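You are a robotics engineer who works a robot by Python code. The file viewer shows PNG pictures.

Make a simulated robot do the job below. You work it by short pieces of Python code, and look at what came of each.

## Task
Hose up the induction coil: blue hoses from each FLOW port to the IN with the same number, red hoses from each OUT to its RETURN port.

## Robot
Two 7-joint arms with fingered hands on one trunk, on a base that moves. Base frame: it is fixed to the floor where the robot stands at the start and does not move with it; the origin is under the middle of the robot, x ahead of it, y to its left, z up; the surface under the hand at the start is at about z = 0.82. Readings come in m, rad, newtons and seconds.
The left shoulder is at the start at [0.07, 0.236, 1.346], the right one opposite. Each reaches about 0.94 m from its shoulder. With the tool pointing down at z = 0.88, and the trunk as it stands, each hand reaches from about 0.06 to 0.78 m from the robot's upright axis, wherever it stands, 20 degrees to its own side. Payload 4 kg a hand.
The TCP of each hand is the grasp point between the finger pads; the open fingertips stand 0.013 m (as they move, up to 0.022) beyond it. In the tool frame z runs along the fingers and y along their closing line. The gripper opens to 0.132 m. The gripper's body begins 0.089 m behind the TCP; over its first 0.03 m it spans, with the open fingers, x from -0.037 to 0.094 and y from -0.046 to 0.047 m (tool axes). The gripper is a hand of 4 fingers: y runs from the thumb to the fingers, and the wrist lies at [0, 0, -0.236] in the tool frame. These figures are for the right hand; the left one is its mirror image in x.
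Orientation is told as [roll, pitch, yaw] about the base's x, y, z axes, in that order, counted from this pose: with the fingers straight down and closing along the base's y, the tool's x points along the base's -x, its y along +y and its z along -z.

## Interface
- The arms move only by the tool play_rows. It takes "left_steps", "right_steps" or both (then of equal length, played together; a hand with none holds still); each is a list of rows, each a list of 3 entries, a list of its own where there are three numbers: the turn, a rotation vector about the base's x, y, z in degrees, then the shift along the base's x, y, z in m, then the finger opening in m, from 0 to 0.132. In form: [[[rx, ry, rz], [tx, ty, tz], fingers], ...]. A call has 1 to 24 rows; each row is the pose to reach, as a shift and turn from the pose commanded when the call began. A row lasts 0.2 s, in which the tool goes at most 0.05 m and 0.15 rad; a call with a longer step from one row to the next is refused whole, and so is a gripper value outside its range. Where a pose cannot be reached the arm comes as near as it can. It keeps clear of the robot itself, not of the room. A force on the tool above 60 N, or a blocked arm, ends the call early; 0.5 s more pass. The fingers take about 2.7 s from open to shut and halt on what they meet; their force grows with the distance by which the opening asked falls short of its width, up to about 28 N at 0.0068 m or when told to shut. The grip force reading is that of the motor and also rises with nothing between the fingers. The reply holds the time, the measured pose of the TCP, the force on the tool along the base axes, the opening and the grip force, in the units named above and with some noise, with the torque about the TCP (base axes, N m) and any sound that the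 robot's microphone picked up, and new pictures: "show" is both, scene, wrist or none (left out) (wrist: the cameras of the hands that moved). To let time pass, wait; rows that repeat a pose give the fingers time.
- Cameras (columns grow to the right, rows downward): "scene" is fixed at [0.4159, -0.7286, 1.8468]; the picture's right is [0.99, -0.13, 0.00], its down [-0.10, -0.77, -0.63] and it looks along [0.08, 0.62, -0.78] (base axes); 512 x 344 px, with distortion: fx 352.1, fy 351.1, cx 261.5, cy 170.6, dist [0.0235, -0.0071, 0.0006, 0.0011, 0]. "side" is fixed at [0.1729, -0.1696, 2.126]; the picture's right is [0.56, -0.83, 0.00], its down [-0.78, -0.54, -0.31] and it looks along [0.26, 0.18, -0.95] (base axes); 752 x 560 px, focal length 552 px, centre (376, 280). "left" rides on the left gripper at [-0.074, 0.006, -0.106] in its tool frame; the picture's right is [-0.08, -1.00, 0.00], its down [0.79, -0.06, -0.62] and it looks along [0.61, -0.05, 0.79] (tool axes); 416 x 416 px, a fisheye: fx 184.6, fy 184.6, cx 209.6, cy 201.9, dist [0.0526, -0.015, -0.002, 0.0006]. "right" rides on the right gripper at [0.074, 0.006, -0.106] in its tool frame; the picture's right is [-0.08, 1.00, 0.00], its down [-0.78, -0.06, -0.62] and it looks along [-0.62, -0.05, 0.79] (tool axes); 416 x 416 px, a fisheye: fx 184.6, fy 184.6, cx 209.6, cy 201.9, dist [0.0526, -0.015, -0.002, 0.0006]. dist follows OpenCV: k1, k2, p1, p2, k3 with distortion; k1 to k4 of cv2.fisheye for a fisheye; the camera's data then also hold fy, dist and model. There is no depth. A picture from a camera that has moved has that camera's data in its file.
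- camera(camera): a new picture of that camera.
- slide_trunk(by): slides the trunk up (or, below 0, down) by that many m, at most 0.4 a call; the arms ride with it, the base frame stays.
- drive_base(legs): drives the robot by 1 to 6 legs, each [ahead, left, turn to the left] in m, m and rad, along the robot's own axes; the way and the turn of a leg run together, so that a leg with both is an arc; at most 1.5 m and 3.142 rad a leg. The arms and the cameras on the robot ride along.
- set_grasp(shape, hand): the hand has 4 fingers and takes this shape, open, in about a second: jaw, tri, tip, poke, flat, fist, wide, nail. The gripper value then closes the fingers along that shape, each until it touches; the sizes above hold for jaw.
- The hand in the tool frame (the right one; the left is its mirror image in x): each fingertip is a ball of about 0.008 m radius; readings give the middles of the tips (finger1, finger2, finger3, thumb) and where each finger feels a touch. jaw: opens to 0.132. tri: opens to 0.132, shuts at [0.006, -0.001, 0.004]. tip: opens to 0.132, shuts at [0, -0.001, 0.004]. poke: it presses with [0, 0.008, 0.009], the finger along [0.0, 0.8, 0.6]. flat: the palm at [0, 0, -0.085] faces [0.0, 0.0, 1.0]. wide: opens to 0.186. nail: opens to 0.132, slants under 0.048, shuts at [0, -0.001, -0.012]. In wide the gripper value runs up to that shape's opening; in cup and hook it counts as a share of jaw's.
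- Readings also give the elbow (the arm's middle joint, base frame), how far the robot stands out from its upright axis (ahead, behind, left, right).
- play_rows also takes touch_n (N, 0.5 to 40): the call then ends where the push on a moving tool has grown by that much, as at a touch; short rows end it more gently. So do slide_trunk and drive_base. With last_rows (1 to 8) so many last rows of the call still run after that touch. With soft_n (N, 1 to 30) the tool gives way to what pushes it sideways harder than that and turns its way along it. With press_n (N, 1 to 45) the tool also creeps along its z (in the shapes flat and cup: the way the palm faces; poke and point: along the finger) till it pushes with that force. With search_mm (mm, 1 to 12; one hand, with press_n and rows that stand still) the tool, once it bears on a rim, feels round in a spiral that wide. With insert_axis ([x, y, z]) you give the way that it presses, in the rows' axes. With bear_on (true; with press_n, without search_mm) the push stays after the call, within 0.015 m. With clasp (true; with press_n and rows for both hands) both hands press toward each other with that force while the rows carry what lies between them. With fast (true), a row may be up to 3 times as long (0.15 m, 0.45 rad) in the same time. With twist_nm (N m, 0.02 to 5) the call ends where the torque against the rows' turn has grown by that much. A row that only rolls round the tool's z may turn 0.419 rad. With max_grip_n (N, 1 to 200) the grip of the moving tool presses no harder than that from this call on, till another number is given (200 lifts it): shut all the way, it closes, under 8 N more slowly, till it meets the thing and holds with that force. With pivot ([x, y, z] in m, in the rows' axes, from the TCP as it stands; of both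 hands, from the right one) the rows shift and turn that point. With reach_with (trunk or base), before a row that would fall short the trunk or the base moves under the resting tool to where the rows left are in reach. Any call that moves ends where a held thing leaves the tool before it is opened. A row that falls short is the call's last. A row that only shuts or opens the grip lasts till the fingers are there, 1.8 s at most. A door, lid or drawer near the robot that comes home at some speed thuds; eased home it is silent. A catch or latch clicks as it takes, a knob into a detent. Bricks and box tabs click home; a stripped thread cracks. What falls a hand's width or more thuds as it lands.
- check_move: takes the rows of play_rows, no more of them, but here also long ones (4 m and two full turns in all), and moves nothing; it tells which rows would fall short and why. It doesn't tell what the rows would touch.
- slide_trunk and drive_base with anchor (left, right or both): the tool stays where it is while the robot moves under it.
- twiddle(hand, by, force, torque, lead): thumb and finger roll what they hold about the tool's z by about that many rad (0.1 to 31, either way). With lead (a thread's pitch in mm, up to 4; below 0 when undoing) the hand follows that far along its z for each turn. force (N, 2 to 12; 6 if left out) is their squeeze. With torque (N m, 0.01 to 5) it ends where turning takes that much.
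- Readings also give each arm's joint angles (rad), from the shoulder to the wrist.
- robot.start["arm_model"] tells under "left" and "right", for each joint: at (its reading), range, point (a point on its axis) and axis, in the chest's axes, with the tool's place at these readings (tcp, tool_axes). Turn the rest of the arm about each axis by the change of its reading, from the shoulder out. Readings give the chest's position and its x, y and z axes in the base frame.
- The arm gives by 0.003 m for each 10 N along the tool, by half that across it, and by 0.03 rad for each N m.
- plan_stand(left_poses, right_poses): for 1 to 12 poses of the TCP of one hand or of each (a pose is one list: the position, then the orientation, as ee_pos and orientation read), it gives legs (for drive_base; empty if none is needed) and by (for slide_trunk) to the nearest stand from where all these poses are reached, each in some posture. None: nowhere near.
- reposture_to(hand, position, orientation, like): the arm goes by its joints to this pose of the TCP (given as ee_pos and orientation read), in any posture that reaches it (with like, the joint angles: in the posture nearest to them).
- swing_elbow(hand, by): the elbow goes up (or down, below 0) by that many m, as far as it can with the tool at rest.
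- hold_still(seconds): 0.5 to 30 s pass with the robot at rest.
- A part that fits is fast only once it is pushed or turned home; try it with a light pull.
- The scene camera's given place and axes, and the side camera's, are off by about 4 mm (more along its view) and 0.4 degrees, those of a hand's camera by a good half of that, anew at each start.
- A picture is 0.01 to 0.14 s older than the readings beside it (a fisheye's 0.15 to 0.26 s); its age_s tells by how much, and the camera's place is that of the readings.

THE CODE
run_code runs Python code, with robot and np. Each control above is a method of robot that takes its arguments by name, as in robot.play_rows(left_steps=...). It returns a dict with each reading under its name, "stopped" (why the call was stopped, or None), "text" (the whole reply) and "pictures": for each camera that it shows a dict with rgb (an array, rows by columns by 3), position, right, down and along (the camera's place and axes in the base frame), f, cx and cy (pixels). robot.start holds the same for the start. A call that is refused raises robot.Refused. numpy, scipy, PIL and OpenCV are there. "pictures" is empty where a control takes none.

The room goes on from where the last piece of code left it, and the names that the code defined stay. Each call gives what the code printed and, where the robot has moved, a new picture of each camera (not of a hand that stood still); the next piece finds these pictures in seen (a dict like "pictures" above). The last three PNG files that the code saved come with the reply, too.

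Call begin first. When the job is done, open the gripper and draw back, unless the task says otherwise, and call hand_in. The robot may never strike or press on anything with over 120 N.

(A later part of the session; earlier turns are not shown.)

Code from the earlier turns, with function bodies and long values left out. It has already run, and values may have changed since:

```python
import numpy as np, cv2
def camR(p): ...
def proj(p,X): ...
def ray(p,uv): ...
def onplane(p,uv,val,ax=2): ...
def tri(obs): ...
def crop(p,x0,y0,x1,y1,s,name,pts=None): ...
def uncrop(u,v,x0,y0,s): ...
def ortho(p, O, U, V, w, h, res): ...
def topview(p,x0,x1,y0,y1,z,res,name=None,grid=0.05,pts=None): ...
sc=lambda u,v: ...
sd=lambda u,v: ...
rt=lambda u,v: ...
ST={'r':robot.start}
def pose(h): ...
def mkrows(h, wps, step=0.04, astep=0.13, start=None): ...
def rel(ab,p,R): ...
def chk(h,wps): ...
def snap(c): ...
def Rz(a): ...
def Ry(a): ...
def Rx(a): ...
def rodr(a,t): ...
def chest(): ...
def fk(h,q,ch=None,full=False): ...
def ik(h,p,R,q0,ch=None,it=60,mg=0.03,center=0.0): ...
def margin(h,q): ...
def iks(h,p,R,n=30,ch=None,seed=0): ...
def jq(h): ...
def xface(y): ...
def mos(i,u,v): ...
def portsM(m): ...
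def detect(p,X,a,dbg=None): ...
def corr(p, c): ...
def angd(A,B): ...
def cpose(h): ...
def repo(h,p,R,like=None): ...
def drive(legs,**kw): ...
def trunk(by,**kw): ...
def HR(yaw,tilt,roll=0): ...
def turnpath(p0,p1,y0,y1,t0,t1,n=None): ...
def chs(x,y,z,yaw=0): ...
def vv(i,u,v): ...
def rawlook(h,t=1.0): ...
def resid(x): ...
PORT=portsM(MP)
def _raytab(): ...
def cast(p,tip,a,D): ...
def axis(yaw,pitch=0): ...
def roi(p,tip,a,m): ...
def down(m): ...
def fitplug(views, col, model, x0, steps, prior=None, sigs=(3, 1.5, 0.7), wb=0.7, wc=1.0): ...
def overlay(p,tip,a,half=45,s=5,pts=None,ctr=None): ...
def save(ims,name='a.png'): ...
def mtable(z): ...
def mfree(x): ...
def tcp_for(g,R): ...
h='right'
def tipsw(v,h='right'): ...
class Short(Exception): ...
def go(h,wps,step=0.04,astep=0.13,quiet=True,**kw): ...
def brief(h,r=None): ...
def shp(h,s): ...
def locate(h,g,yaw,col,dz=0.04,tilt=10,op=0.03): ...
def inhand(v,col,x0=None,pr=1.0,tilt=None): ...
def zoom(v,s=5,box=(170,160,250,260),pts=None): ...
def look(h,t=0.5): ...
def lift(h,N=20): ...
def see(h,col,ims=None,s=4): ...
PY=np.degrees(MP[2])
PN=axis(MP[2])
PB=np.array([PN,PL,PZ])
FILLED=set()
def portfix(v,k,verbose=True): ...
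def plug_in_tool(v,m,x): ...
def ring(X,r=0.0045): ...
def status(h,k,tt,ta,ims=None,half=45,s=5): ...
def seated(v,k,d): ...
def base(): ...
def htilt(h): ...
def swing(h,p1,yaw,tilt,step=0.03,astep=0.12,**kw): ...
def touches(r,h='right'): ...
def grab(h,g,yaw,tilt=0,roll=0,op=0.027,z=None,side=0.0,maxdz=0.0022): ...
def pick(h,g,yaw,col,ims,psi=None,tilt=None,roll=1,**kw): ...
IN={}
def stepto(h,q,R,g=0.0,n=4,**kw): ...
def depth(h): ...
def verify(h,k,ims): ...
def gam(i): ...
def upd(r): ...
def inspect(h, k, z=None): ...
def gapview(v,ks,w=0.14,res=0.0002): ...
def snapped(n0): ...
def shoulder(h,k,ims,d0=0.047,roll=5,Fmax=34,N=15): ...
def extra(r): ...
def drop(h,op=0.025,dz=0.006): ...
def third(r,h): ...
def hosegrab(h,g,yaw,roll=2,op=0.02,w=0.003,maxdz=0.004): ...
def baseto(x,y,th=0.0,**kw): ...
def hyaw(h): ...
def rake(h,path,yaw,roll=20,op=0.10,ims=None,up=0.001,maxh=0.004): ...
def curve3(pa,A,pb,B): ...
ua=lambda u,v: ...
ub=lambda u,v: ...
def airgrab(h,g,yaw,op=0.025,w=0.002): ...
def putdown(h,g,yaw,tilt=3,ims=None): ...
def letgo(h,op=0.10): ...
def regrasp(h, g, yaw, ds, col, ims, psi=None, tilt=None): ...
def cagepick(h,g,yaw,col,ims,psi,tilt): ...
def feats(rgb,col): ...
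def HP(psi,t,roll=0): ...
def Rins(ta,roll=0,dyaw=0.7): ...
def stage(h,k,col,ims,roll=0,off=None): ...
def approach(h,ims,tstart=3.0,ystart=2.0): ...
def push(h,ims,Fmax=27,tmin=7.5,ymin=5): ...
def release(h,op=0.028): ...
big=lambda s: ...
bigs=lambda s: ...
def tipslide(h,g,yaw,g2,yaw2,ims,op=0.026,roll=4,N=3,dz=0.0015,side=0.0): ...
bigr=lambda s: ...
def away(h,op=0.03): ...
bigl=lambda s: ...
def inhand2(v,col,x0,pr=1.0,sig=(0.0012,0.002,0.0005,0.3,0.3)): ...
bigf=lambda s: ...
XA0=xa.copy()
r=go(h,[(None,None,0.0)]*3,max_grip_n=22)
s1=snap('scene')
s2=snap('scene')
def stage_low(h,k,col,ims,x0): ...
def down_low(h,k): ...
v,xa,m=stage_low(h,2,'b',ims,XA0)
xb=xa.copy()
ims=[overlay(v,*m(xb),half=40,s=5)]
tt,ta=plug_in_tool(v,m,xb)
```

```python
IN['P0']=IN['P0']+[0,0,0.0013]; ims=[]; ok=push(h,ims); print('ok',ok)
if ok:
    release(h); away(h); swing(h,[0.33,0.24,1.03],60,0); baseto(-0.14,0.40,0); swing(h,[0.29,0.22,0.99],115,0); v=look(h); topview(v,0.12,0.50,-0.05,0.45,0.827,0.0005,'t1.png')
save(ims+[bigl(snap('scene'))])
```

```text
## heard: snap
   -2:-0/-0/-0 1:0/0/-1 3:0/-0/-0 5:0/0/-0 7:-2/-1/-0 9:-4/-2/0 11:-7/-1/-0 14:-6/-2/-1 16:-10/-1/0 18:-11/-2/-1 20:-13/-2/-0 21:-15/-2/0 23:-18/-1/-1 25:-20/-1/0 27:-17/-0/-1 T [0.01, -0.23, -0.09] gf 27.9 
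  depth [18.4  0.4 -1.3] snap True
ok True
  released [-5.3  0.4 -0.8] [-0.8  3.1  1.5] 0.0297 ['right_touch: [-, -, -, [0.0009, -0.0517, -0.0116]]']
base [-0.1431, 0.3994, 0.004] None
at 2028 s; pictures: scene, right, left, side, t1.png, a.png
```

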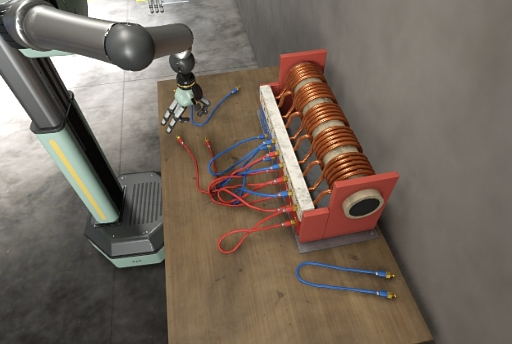

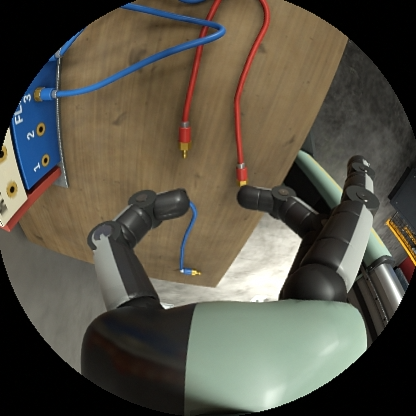

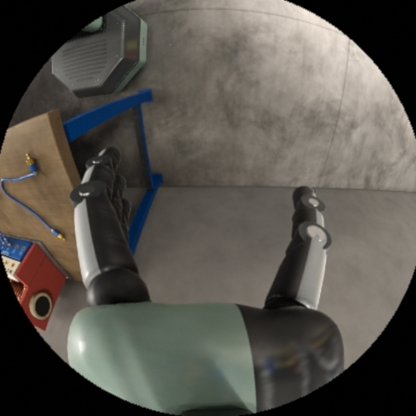

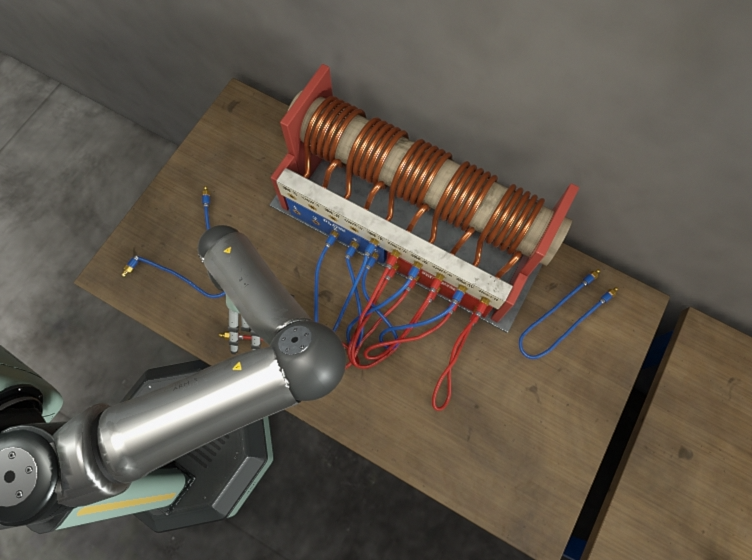

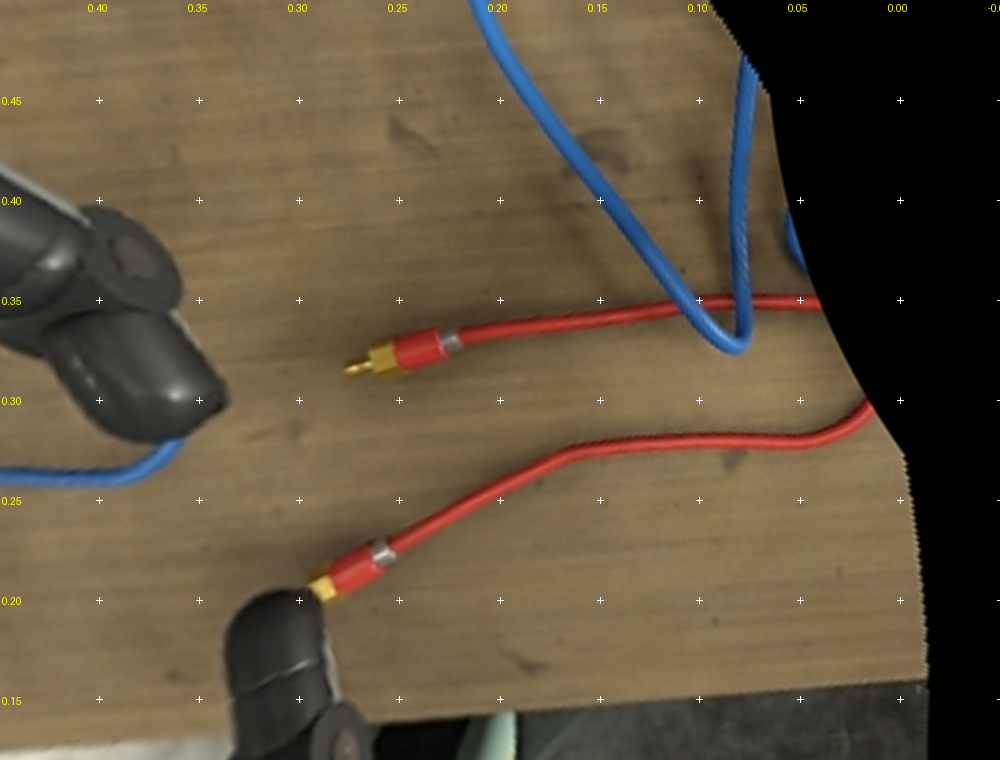

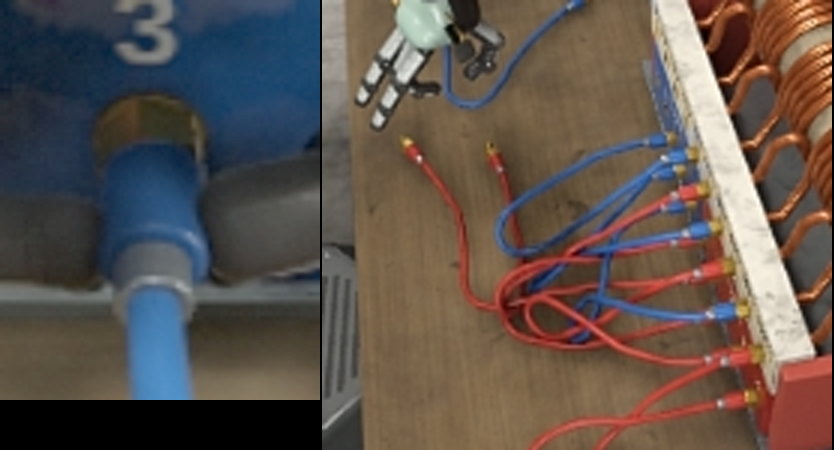

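```python
baseto(-0.13,0.22,0); go(h,[(None,None,0.12)]*5); swing(h,[0.36,0.03,1.02],90,0); v1=look(h)
swing(h,[0.33,0.03,1.0],5,0); v2=look(h); swing(h,[0.42,0.03,1.03],5,0); v3=look(h)
topview(v2,0.24,0.60,-0.14,0.20,0.84,0.0005,'t1.png'); topview(v3,0.24,0.60,-0.14,0.20,0.84,0.0005,'t2.png'); save([cv2.resize(np.rot90(v1['rgb'],2),None,fx=2.2,fy=2.2,interpolation=cv2.INTER_CUBIC)])
```

```text
base [-0.1279, 0.2186, -0.002] None
at 2041 s; pictures: scene, right, left, side, t1.png, t2.png, a.png
```

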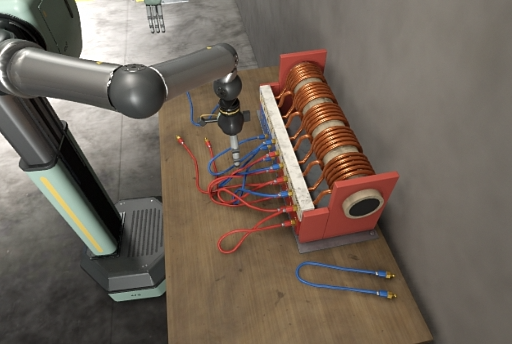

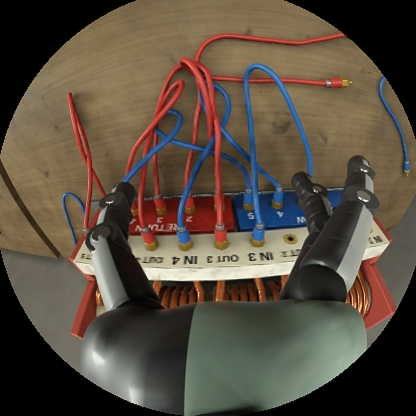

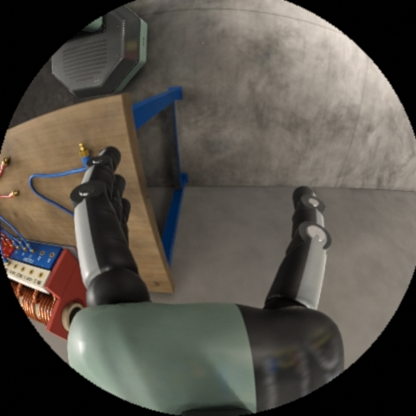

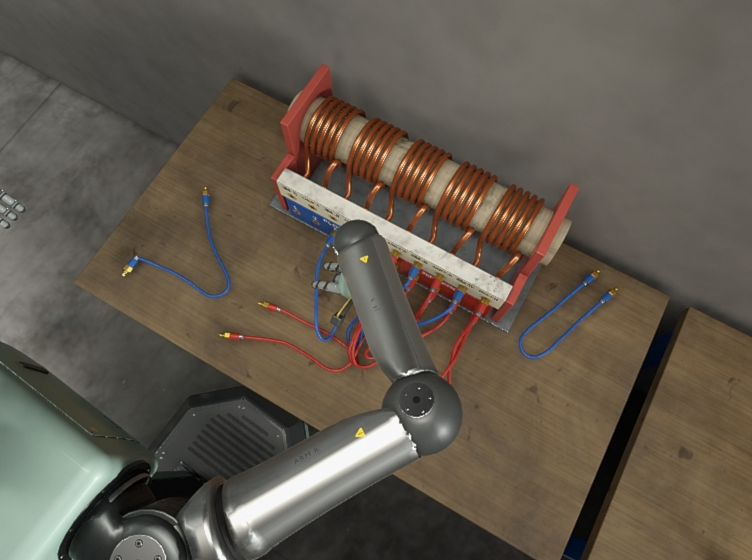

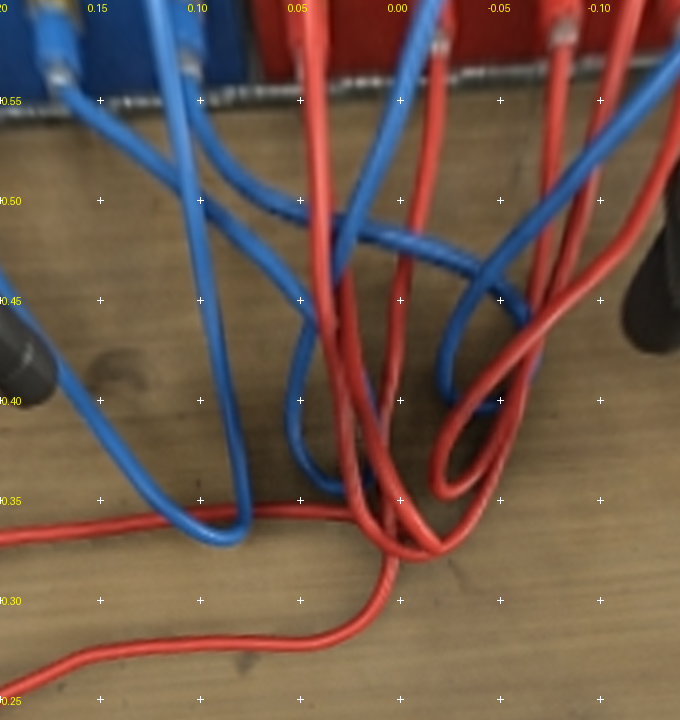

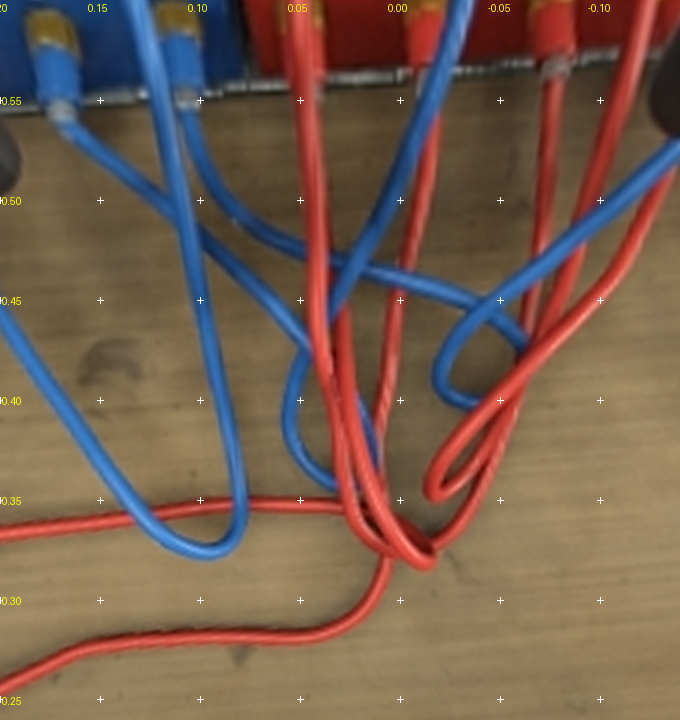

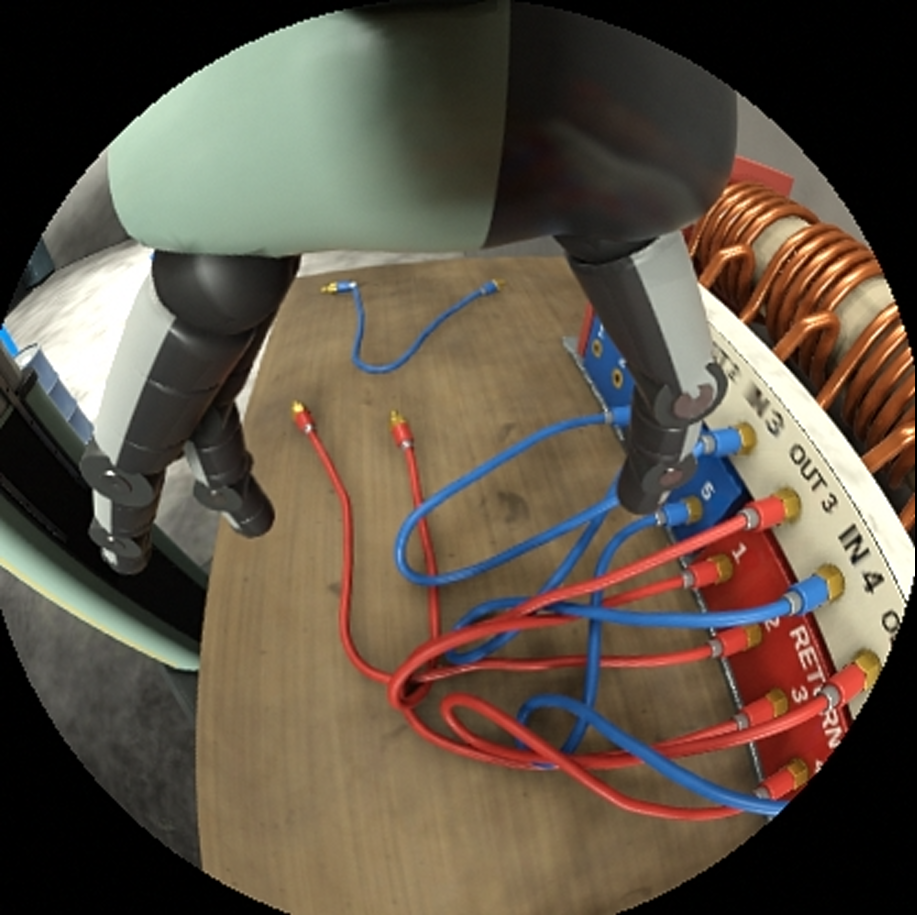

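```python
go(h,[(None,None,0.03)]*5); swing(h,[0.33,0.08,1.06],60,0); baseto(-0.15,0.40,0); swing(h,[0.23,0.26,0.97],121,0)
ims=[]; v,xa,m=pick(h,[0.22,0.266],121,'r',ims,roll=1.5); print(plug_in_tool(v,m,xa)); XA0=xa.copy(); save(ims)
```

```text
base [-0.1539, 0.3999, 0.006] None
located [0.2194 0.2672] 119.3 cost 105
   >> stopped in row 9 (right hand): touch
  down at dz -0.3 ['right_touch: [-, [0.0048, 0.0163, -0.0035], -, [0.0056, -0.0213, -0.0036]]']
  shut w 0.0182 ['right_touch: [[0.0244, 0.1003, -0.0041], [0.0001, 0.0091, -0.012], -, [0.0013, -0.0123, -0.0103]]']
  held w 0.0164 gf 8.9
  in hand [-2.2 -0.6  0.1] [-3.1 -0.7] 175
(array([-0.04  , -0.0039, -0.004 ]), array([-0.9812, -0.0538,  0.1851]))
at 2062 s; pictures: scene, right, left, side, a.png
```

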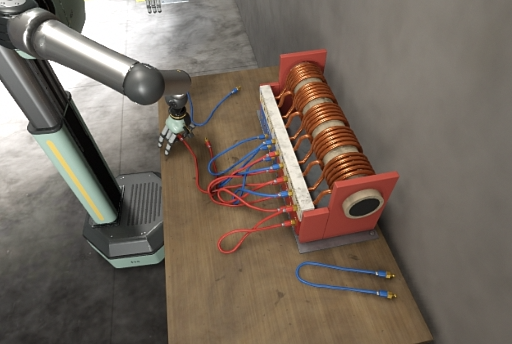

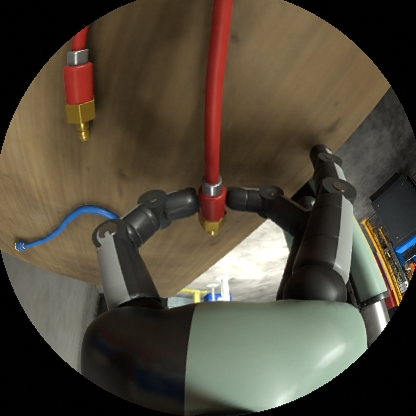

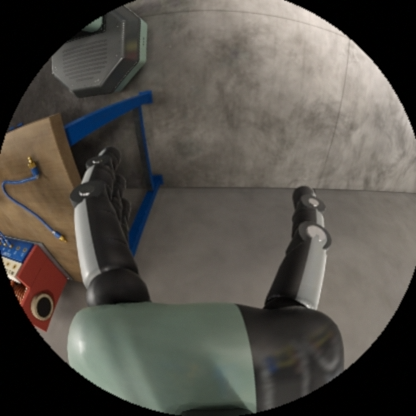

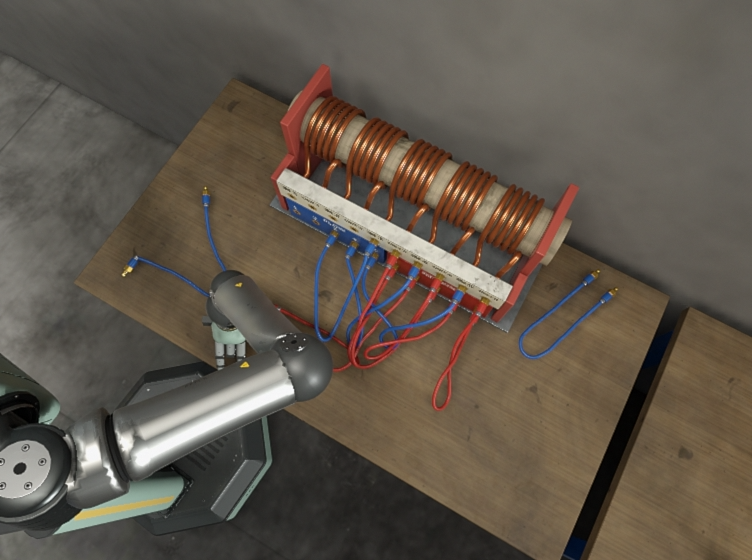

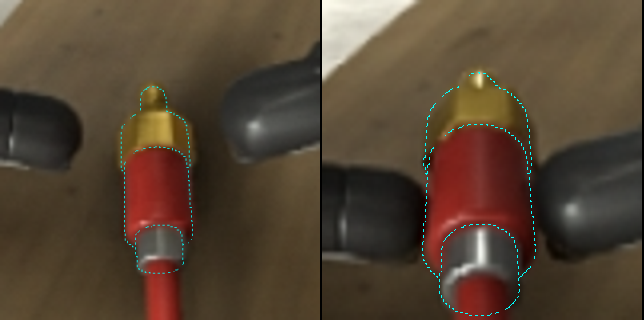

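```python
swing(h,[0.235,0.21,0.94],115,10,step=0.015); r=go(h,[(None,None,0.0)]*3,max_grip_n=22); print(r[h+'_grip_force'])
swing(h,[0.27,0.20,1.01],60,10,step=0.015); baseto(-0.11,0.33,0); s1=snap('scene'); r=swing(h,[0.40,0.15,1.02],12,10,step=0.015); print(r[h+'_force']); s2=snap('scene')
ims=[]; xa=stage(h,13,'r',ims); print(ST['r'][h+'_force']); approach(h,ims); print(touches(ST['r'],h)); save([bigl(s1),bigl(s2)]+ims)
```

```text
9.8
base [-0.1027, 0.3289, -0.003] None
[0.5, -0.7, -0.7]
  in hand [-2.6 -1.7 -1.3] [ 2.2 15.2] 236
[-0.3, 0.3, -1.2]
  hand yaw,tilt [-1.4 -5.2] -> [2. 0.]
  ports [1, 10, 12] shift(n,l,z) mm [ 0.  -0.5  1.4] res 0.15
  tip-port (n,l,z) mm [-15.2   3.    1.9] axis [0.992 0.079 0.093] F [ 0.3 -0.  -0.6] ee-cam [-0.3 -1.4 -2.2] cmd-cam [ 0.1 -2.1 -3.2]
  ports [1, 10] shift(n,l,z) mm [-0.4 -0.8  0.2] res 0.06
  tip-port (n,l,z) mm [-4.5  0.3 -1. ] axis [0.993 0.077 0.092] F [-0.2 -0.2 -0.3] ee-cam [ 0.1 -0.2 -0.2] cmd-cam [ 0.  -2.2 -1.6]
['right_touch: [-, [0.0006, 0.0085, -0.012], -, [0.0006, -0.0096, -0.0116]]']
at 2078 s; pictures: scene, right, left, side, a.png
```

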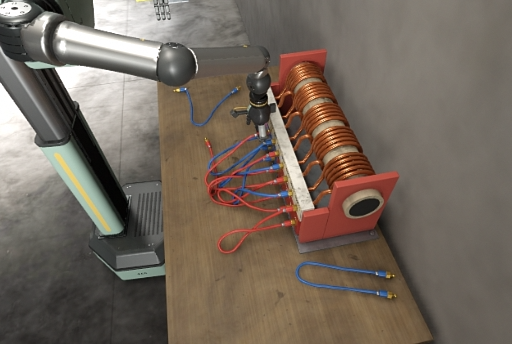

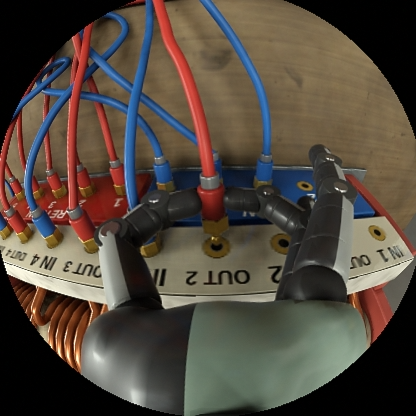

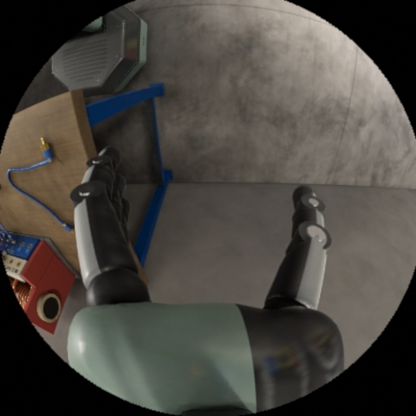

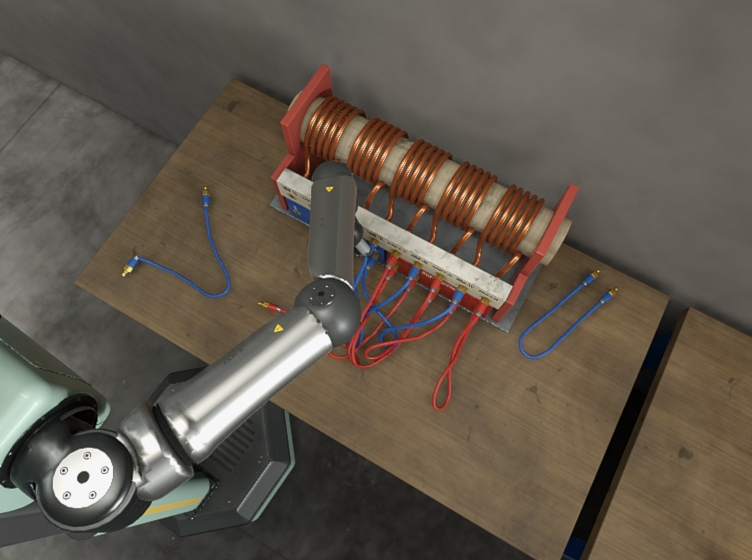

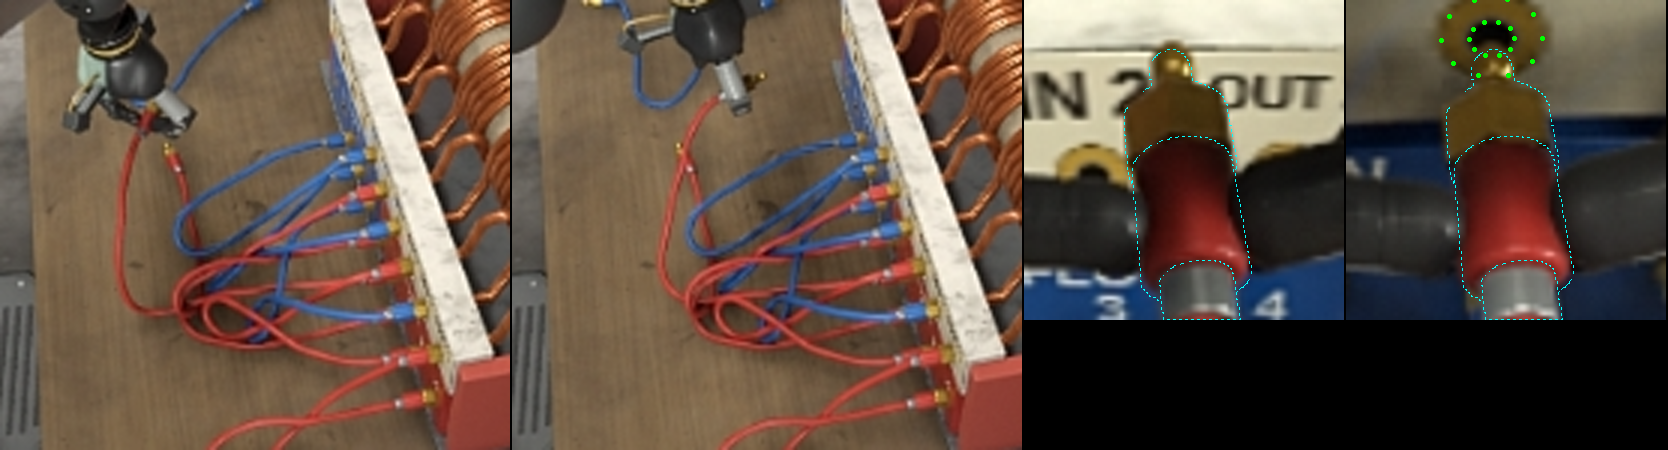

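```python
ims=[]; ok=push(h,ims); print('ok',ok)
if ok: release(h); away(h)
save(ims+[bigl(snap('scene'))])
```

```text
-2:-1/-0/-1 1:-3/0/-0 3:-5/1/-0 5:-5/1/0 7:-7/-0/-1 9:-8/-1/-1 11:-9/-1/-2 14:-8/-2/-2 16:-12/-2/0 18:-16/-1/1 20:-21/-1/1 21:-23/-1/2 23:-25/-0/2 25:-21/-1/1 27:-23/-1/2 29:-26/-1/1 30:-26/-1/1 T [-0.04, -0.23, 0.52] gf 27.9 3rd
  depth [17.7  3.4  6.9] snap False
ok False
at 2094 s; pictures: scene, right, side, a.png
```

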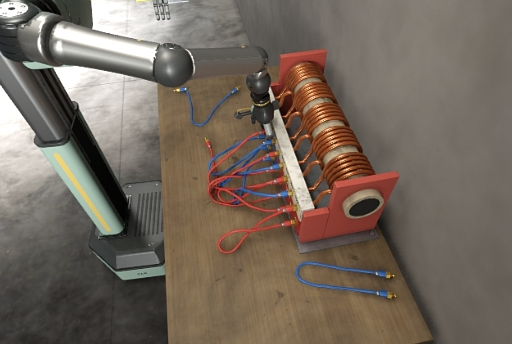

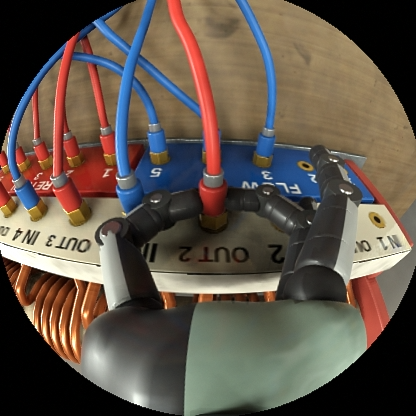

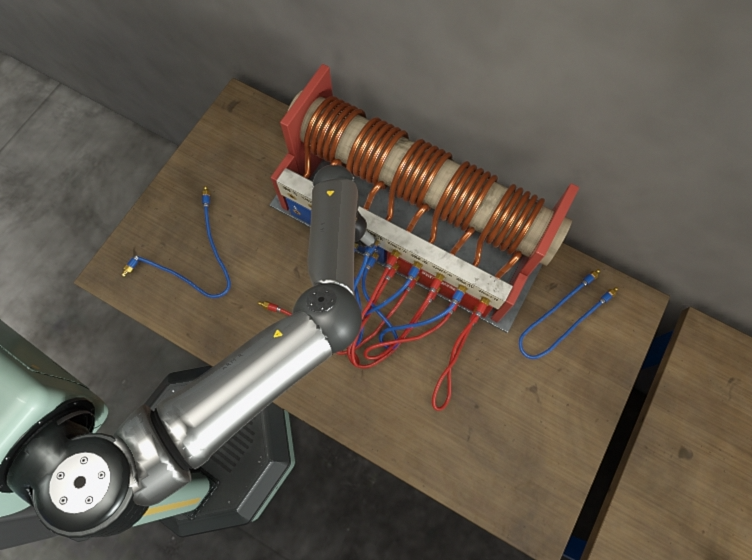

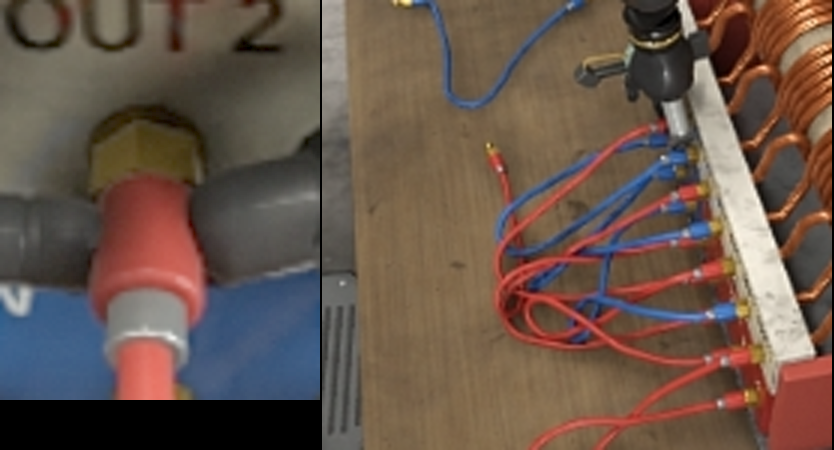

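```python
release(h); FILLED.discard(13); ims=[]; ok=shoulder(h,13,ims); print('ok',ok); save(ims)
```

```text
released [-7.1 -0.4 -0.7] [-1.1  3.8  1. ] 0.0285 ['right_touch: [-, -, -, [0.0007, -0.0538, -0.0122]]']
  no ports seen
  shut 0.0041 [-0.7  0.2  0.3] ['right_touch: [-, [-0.0034, 0.0041, -0.0095], -, [-0.003, -0.0082, -0.0106]]']
    0 [-5.   0.3  0.1] [0.01, -0.04, -0.01] 0.0034  [-, [-0.0032, 0.0043, -0.0085], -, [-0.0027, -0.0079, -0.0102]]
    1 [-6.9  0.6  0.7] [-0.04, -0.08, -0.01] 0.0034 
    2 [-9.4  0.1  0.9] [0.02, -0.1, 0.01] 0.0033 
    3 [-13.3   0.2   1.9] [0.01, -0.16, -0.01] 0.0033  [-, [-0.0028, 0.0042, -0.0099], -, [-0.0017, -0.0076, -0.0109]]
    4 [-15.6   0.7   0.8] [0.01, -0.15, -0.02] 0.0038 
    5 [-17.8   1.1   1.3] [0.03, -0.17, -0.04] 0.004 
   ## heard: snap
    6 [-19.    0.4   1.7] [0.01, -0.19, -0.03] 0.0041  [-, [-0.0022, 0.0038, -0.0105], -, [-0.0011, -0.0082, -0.0096]]
ok True
at 2115 s; pictures: scene, right, side, a.png
```

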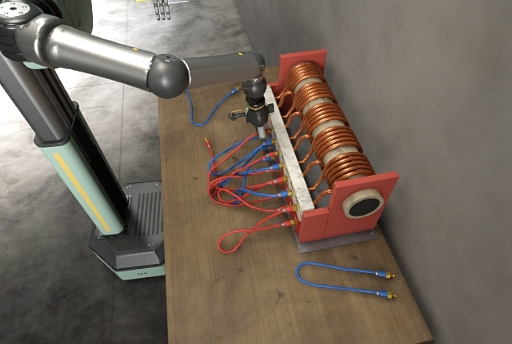

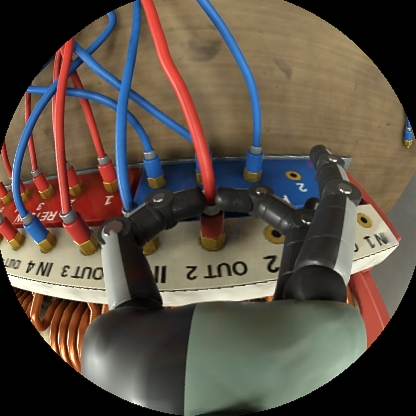

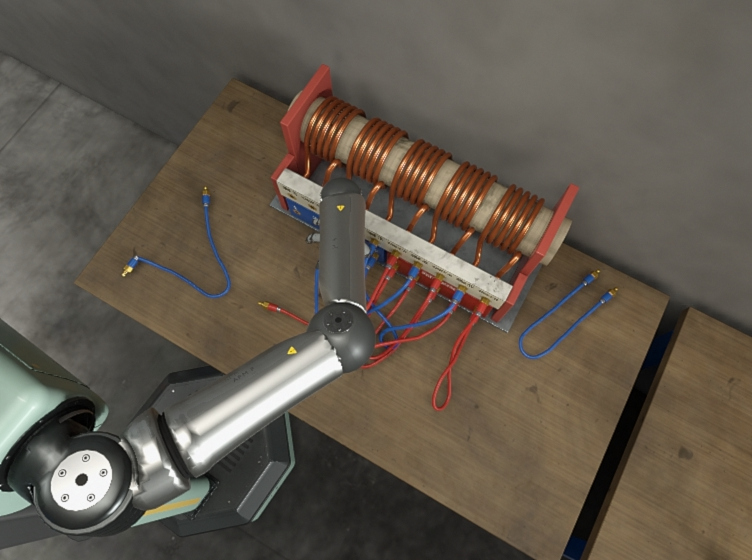

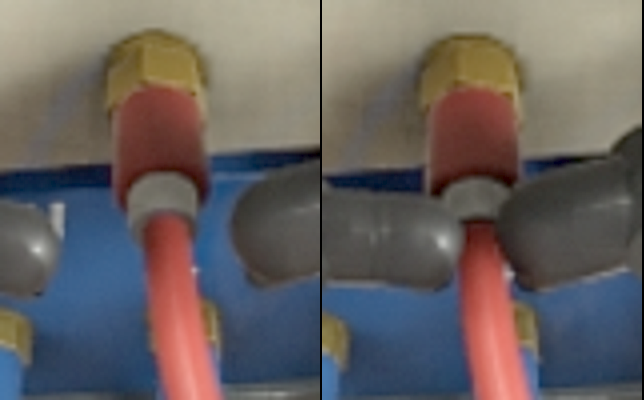

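```python
release(h,op=0.022); away(h); swing(h,[0.33,0.24,1.03],100,0); baseto(-0.15,0.40,0); swing(h,[0.325,0.24,0.95],105,0)
g,yaw,o=locate(h,[0.327,0.235],105,'r',tilt=0,dz=0.05,op=0.04); v=look(h); save([o]); topview(v,0.12,0.50,0.0,0.45,0.827,0.0005,'t1.png')
```

```text
released [-5.6  0.7  1.2] [-0.2  0.1 -0.4] 0.0219 []
base [-0.153, 0.3978, -0.001] None
located [0.3253 0.2355] 106.8 cost 86
at 2133 s; pictures: scene, right, left, side, a.png, t1.png
```

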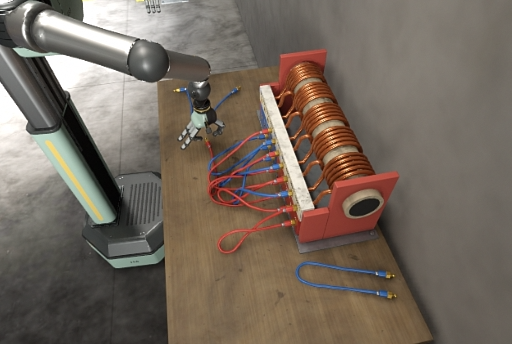

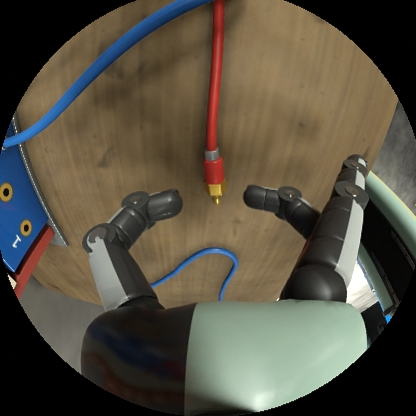

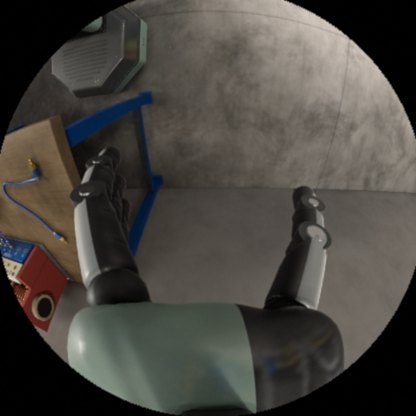

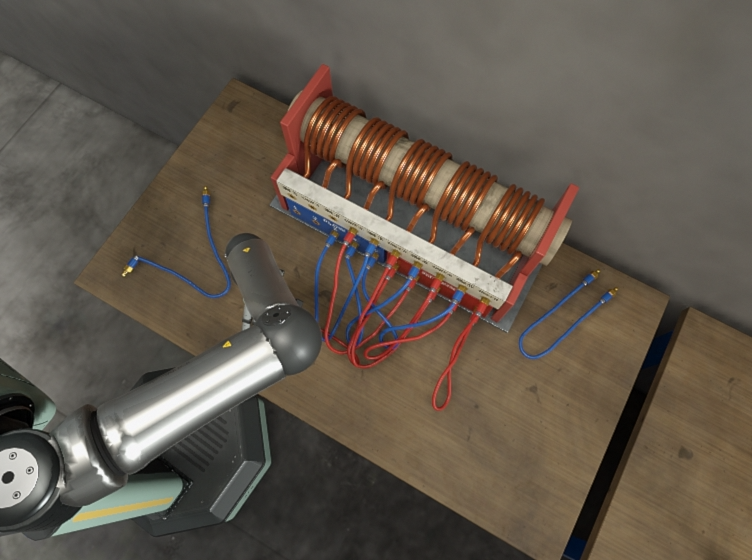

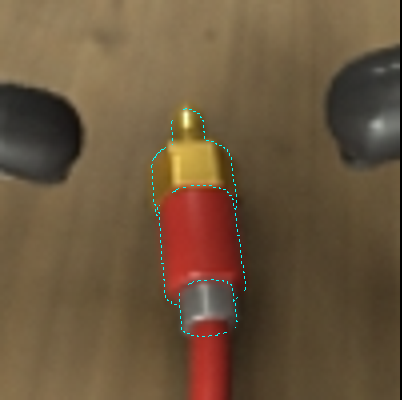

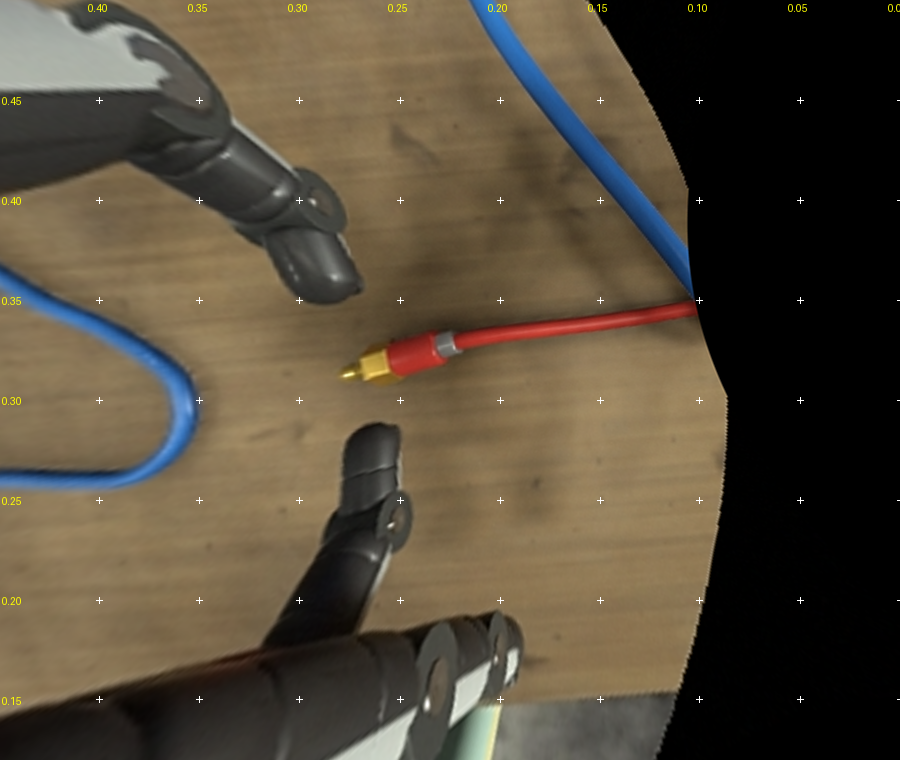

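```python
mid=g+0.012*axis(np.radians(yaw))[:2]
ims=[]; tipslide(h,mid,yaw+3,[0.195,0.20],155,ims,roll=4); swing(h,[0.25,0.19,0.97],150,0); v=look(h); save(ims); topview(v,0.12,0.46,-0.02,0.42,0.827,0.0005,'t1.png')
```

```text
>> stopped in row 11 (right hand): touch
  down at 2.6 ['right_touch: [-, -, -, [0.0029, -0.0257, 0.0138]]']
  w 0.0174 3.1 ['right_touch: [-, [0.0013, 0.0081, 0.0087], -, [-0.0018, -0.0146, 0.0093]]']
at 2158 s; pictures: scene, right, side, a.png, t1.png
```

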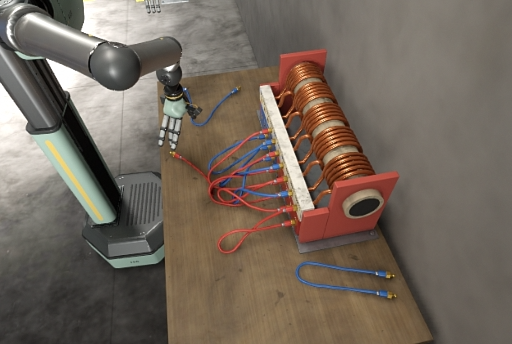

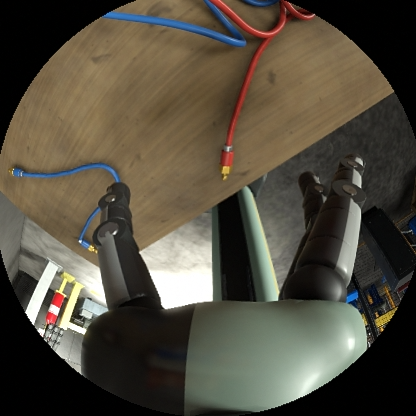

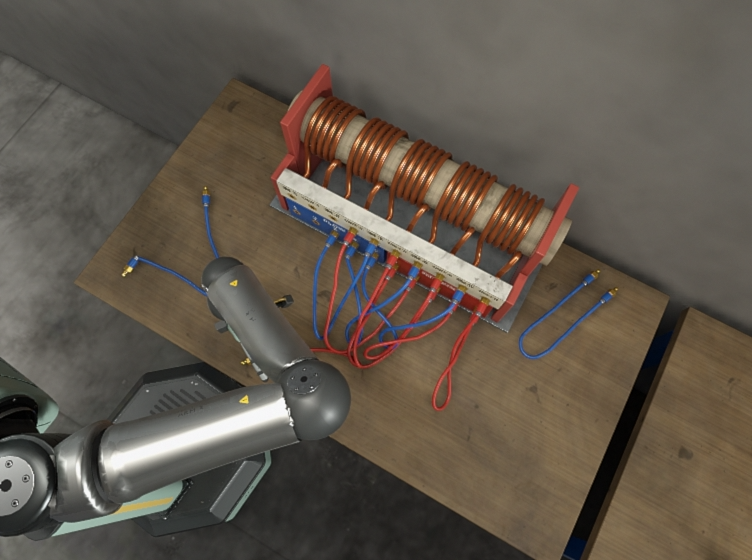

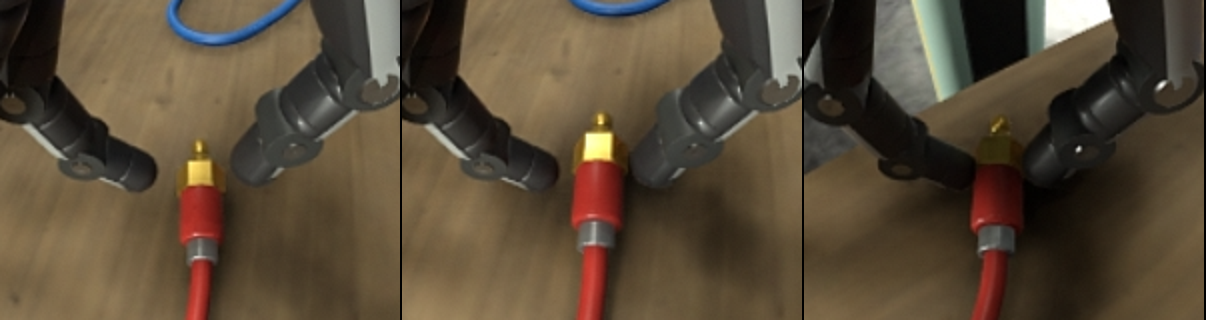

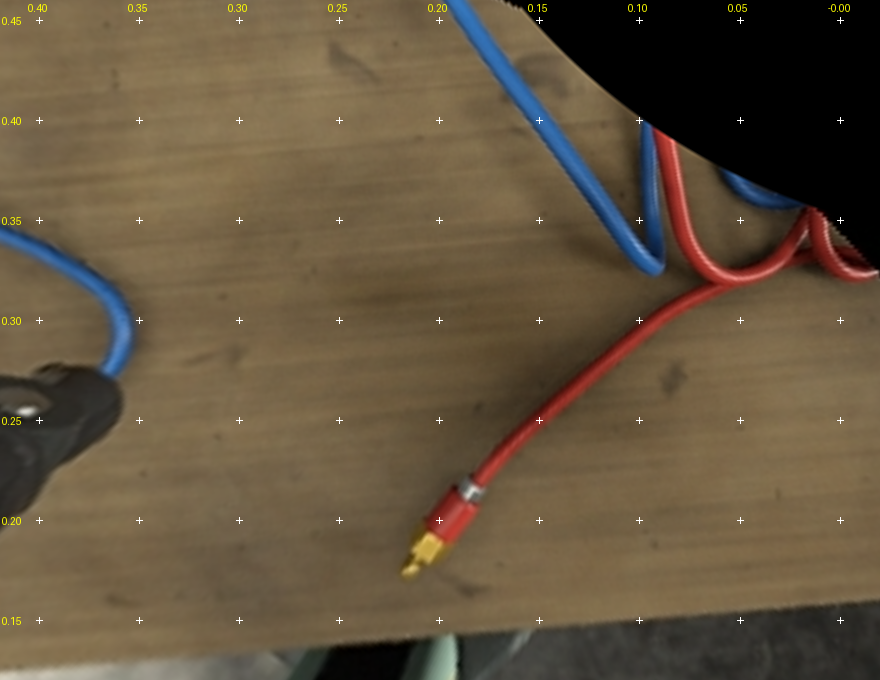

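```python
go(h,[(None,None,0.03)]*5); swing(h,[0.33,0.27,1.04],30,0); baseto(-0.14,0.37,0.47); print(pose(h)[0],hyaw(h))
swing(h,[0.44,0.545,0.97],45,0); v=look(h); topview(v,0.14,0.60,0.30,0.72,0.827,0.0006,'t1.png')
```

```text
base [-0.1409, 0.3665, 0.471] None
[0.3488 0.4749 1.0387] 56.838100826560975
at 2170 s; pictures: scene, right, left, side, t1.png
```

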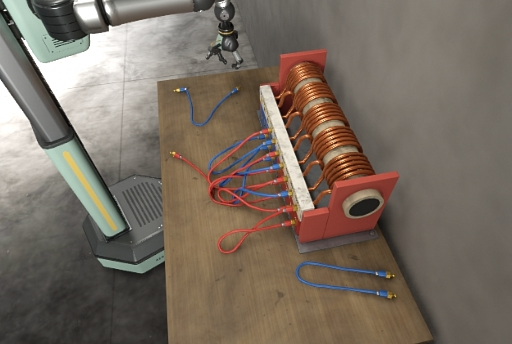

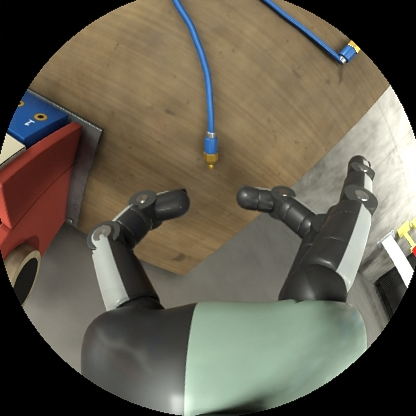

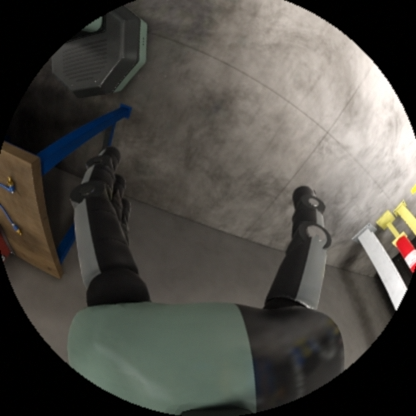

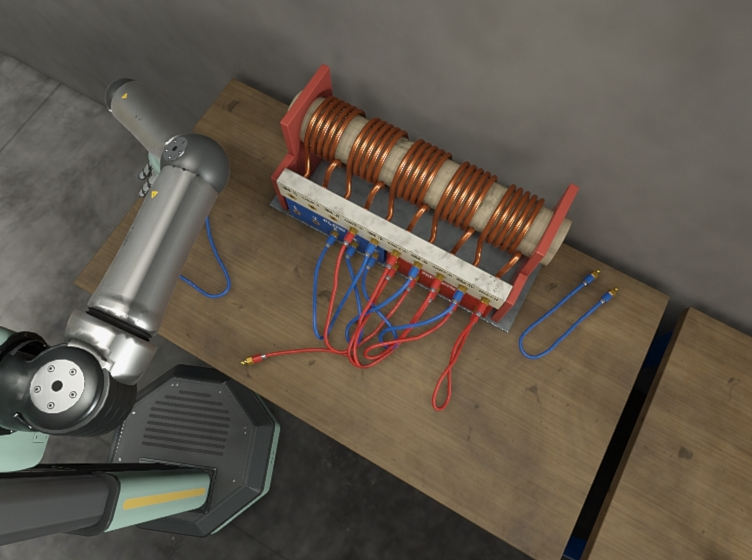

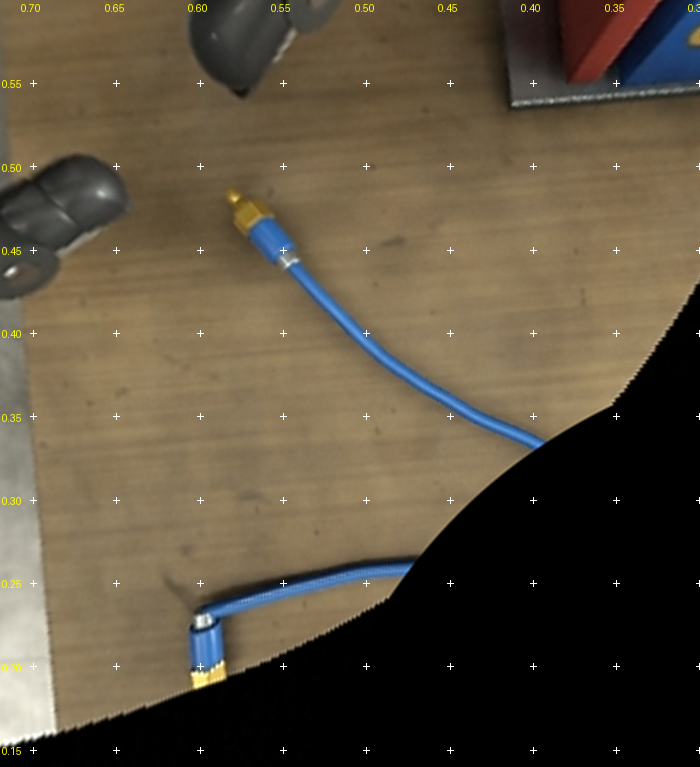

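```python
ims=[]; v,xa,m=pick(h,[0.45,0.552],42,'b',ims,roll=1.5); print(plug_in_tool(v,m,xa)); XA0=xa.copy()
swing(h,[0.44,0.53,0.96],45,10,step=0.015); r=go(h,[(None,None,0.0)]*3,max_grip_n=22); print(r[h+'_grip_force'])
swing(h,[0.36,0.50,1.08],37,10,step=0.015); s1=snap('scene'); baseto(-0.13,0.38,0); print(pose(h)[0],hyaw(h)); s2=snap('scene')
bigL=lambda s: cv2.resize(s['rgb'][60:210,140:310],None,fx=3,fy=3,interpolation=cv2.INTER_CUBIC)
save(ims+[bigL(s1),bigL(s2)])
```

```text
located [0.454  0.5543] 40.0 cost 105
   >> stopped in row 10 (right hand): touch
  down at dz 0.2 ['right_touch: [-, -, -, [0.0063, -0.0178, -0.0046]]']
  shut w 0.0162 ['right_touch: [[0.024, 0.0994, -0.0031], [0.0, 0.009, -0.0128], [-0.022, 0.0899, 0.0052], [0.0007, -0.0123, -0.0104]]']
  held w 0.0154 gf 9.0
  in hand [-0.3 -2.2 -0.5] [-0.9  1.9] 215
(array([-0.0422, -0.0039, -0.005 ]), array([-0.9899, -0.0165,  0.141 ]))
9.7
base [-0.1302, 0.3859, -0.011] None
[0.3763 0.2683 1.0785] 9.660024240408903
at 2191 s; pictures: scene, right, left, side, a.png
```

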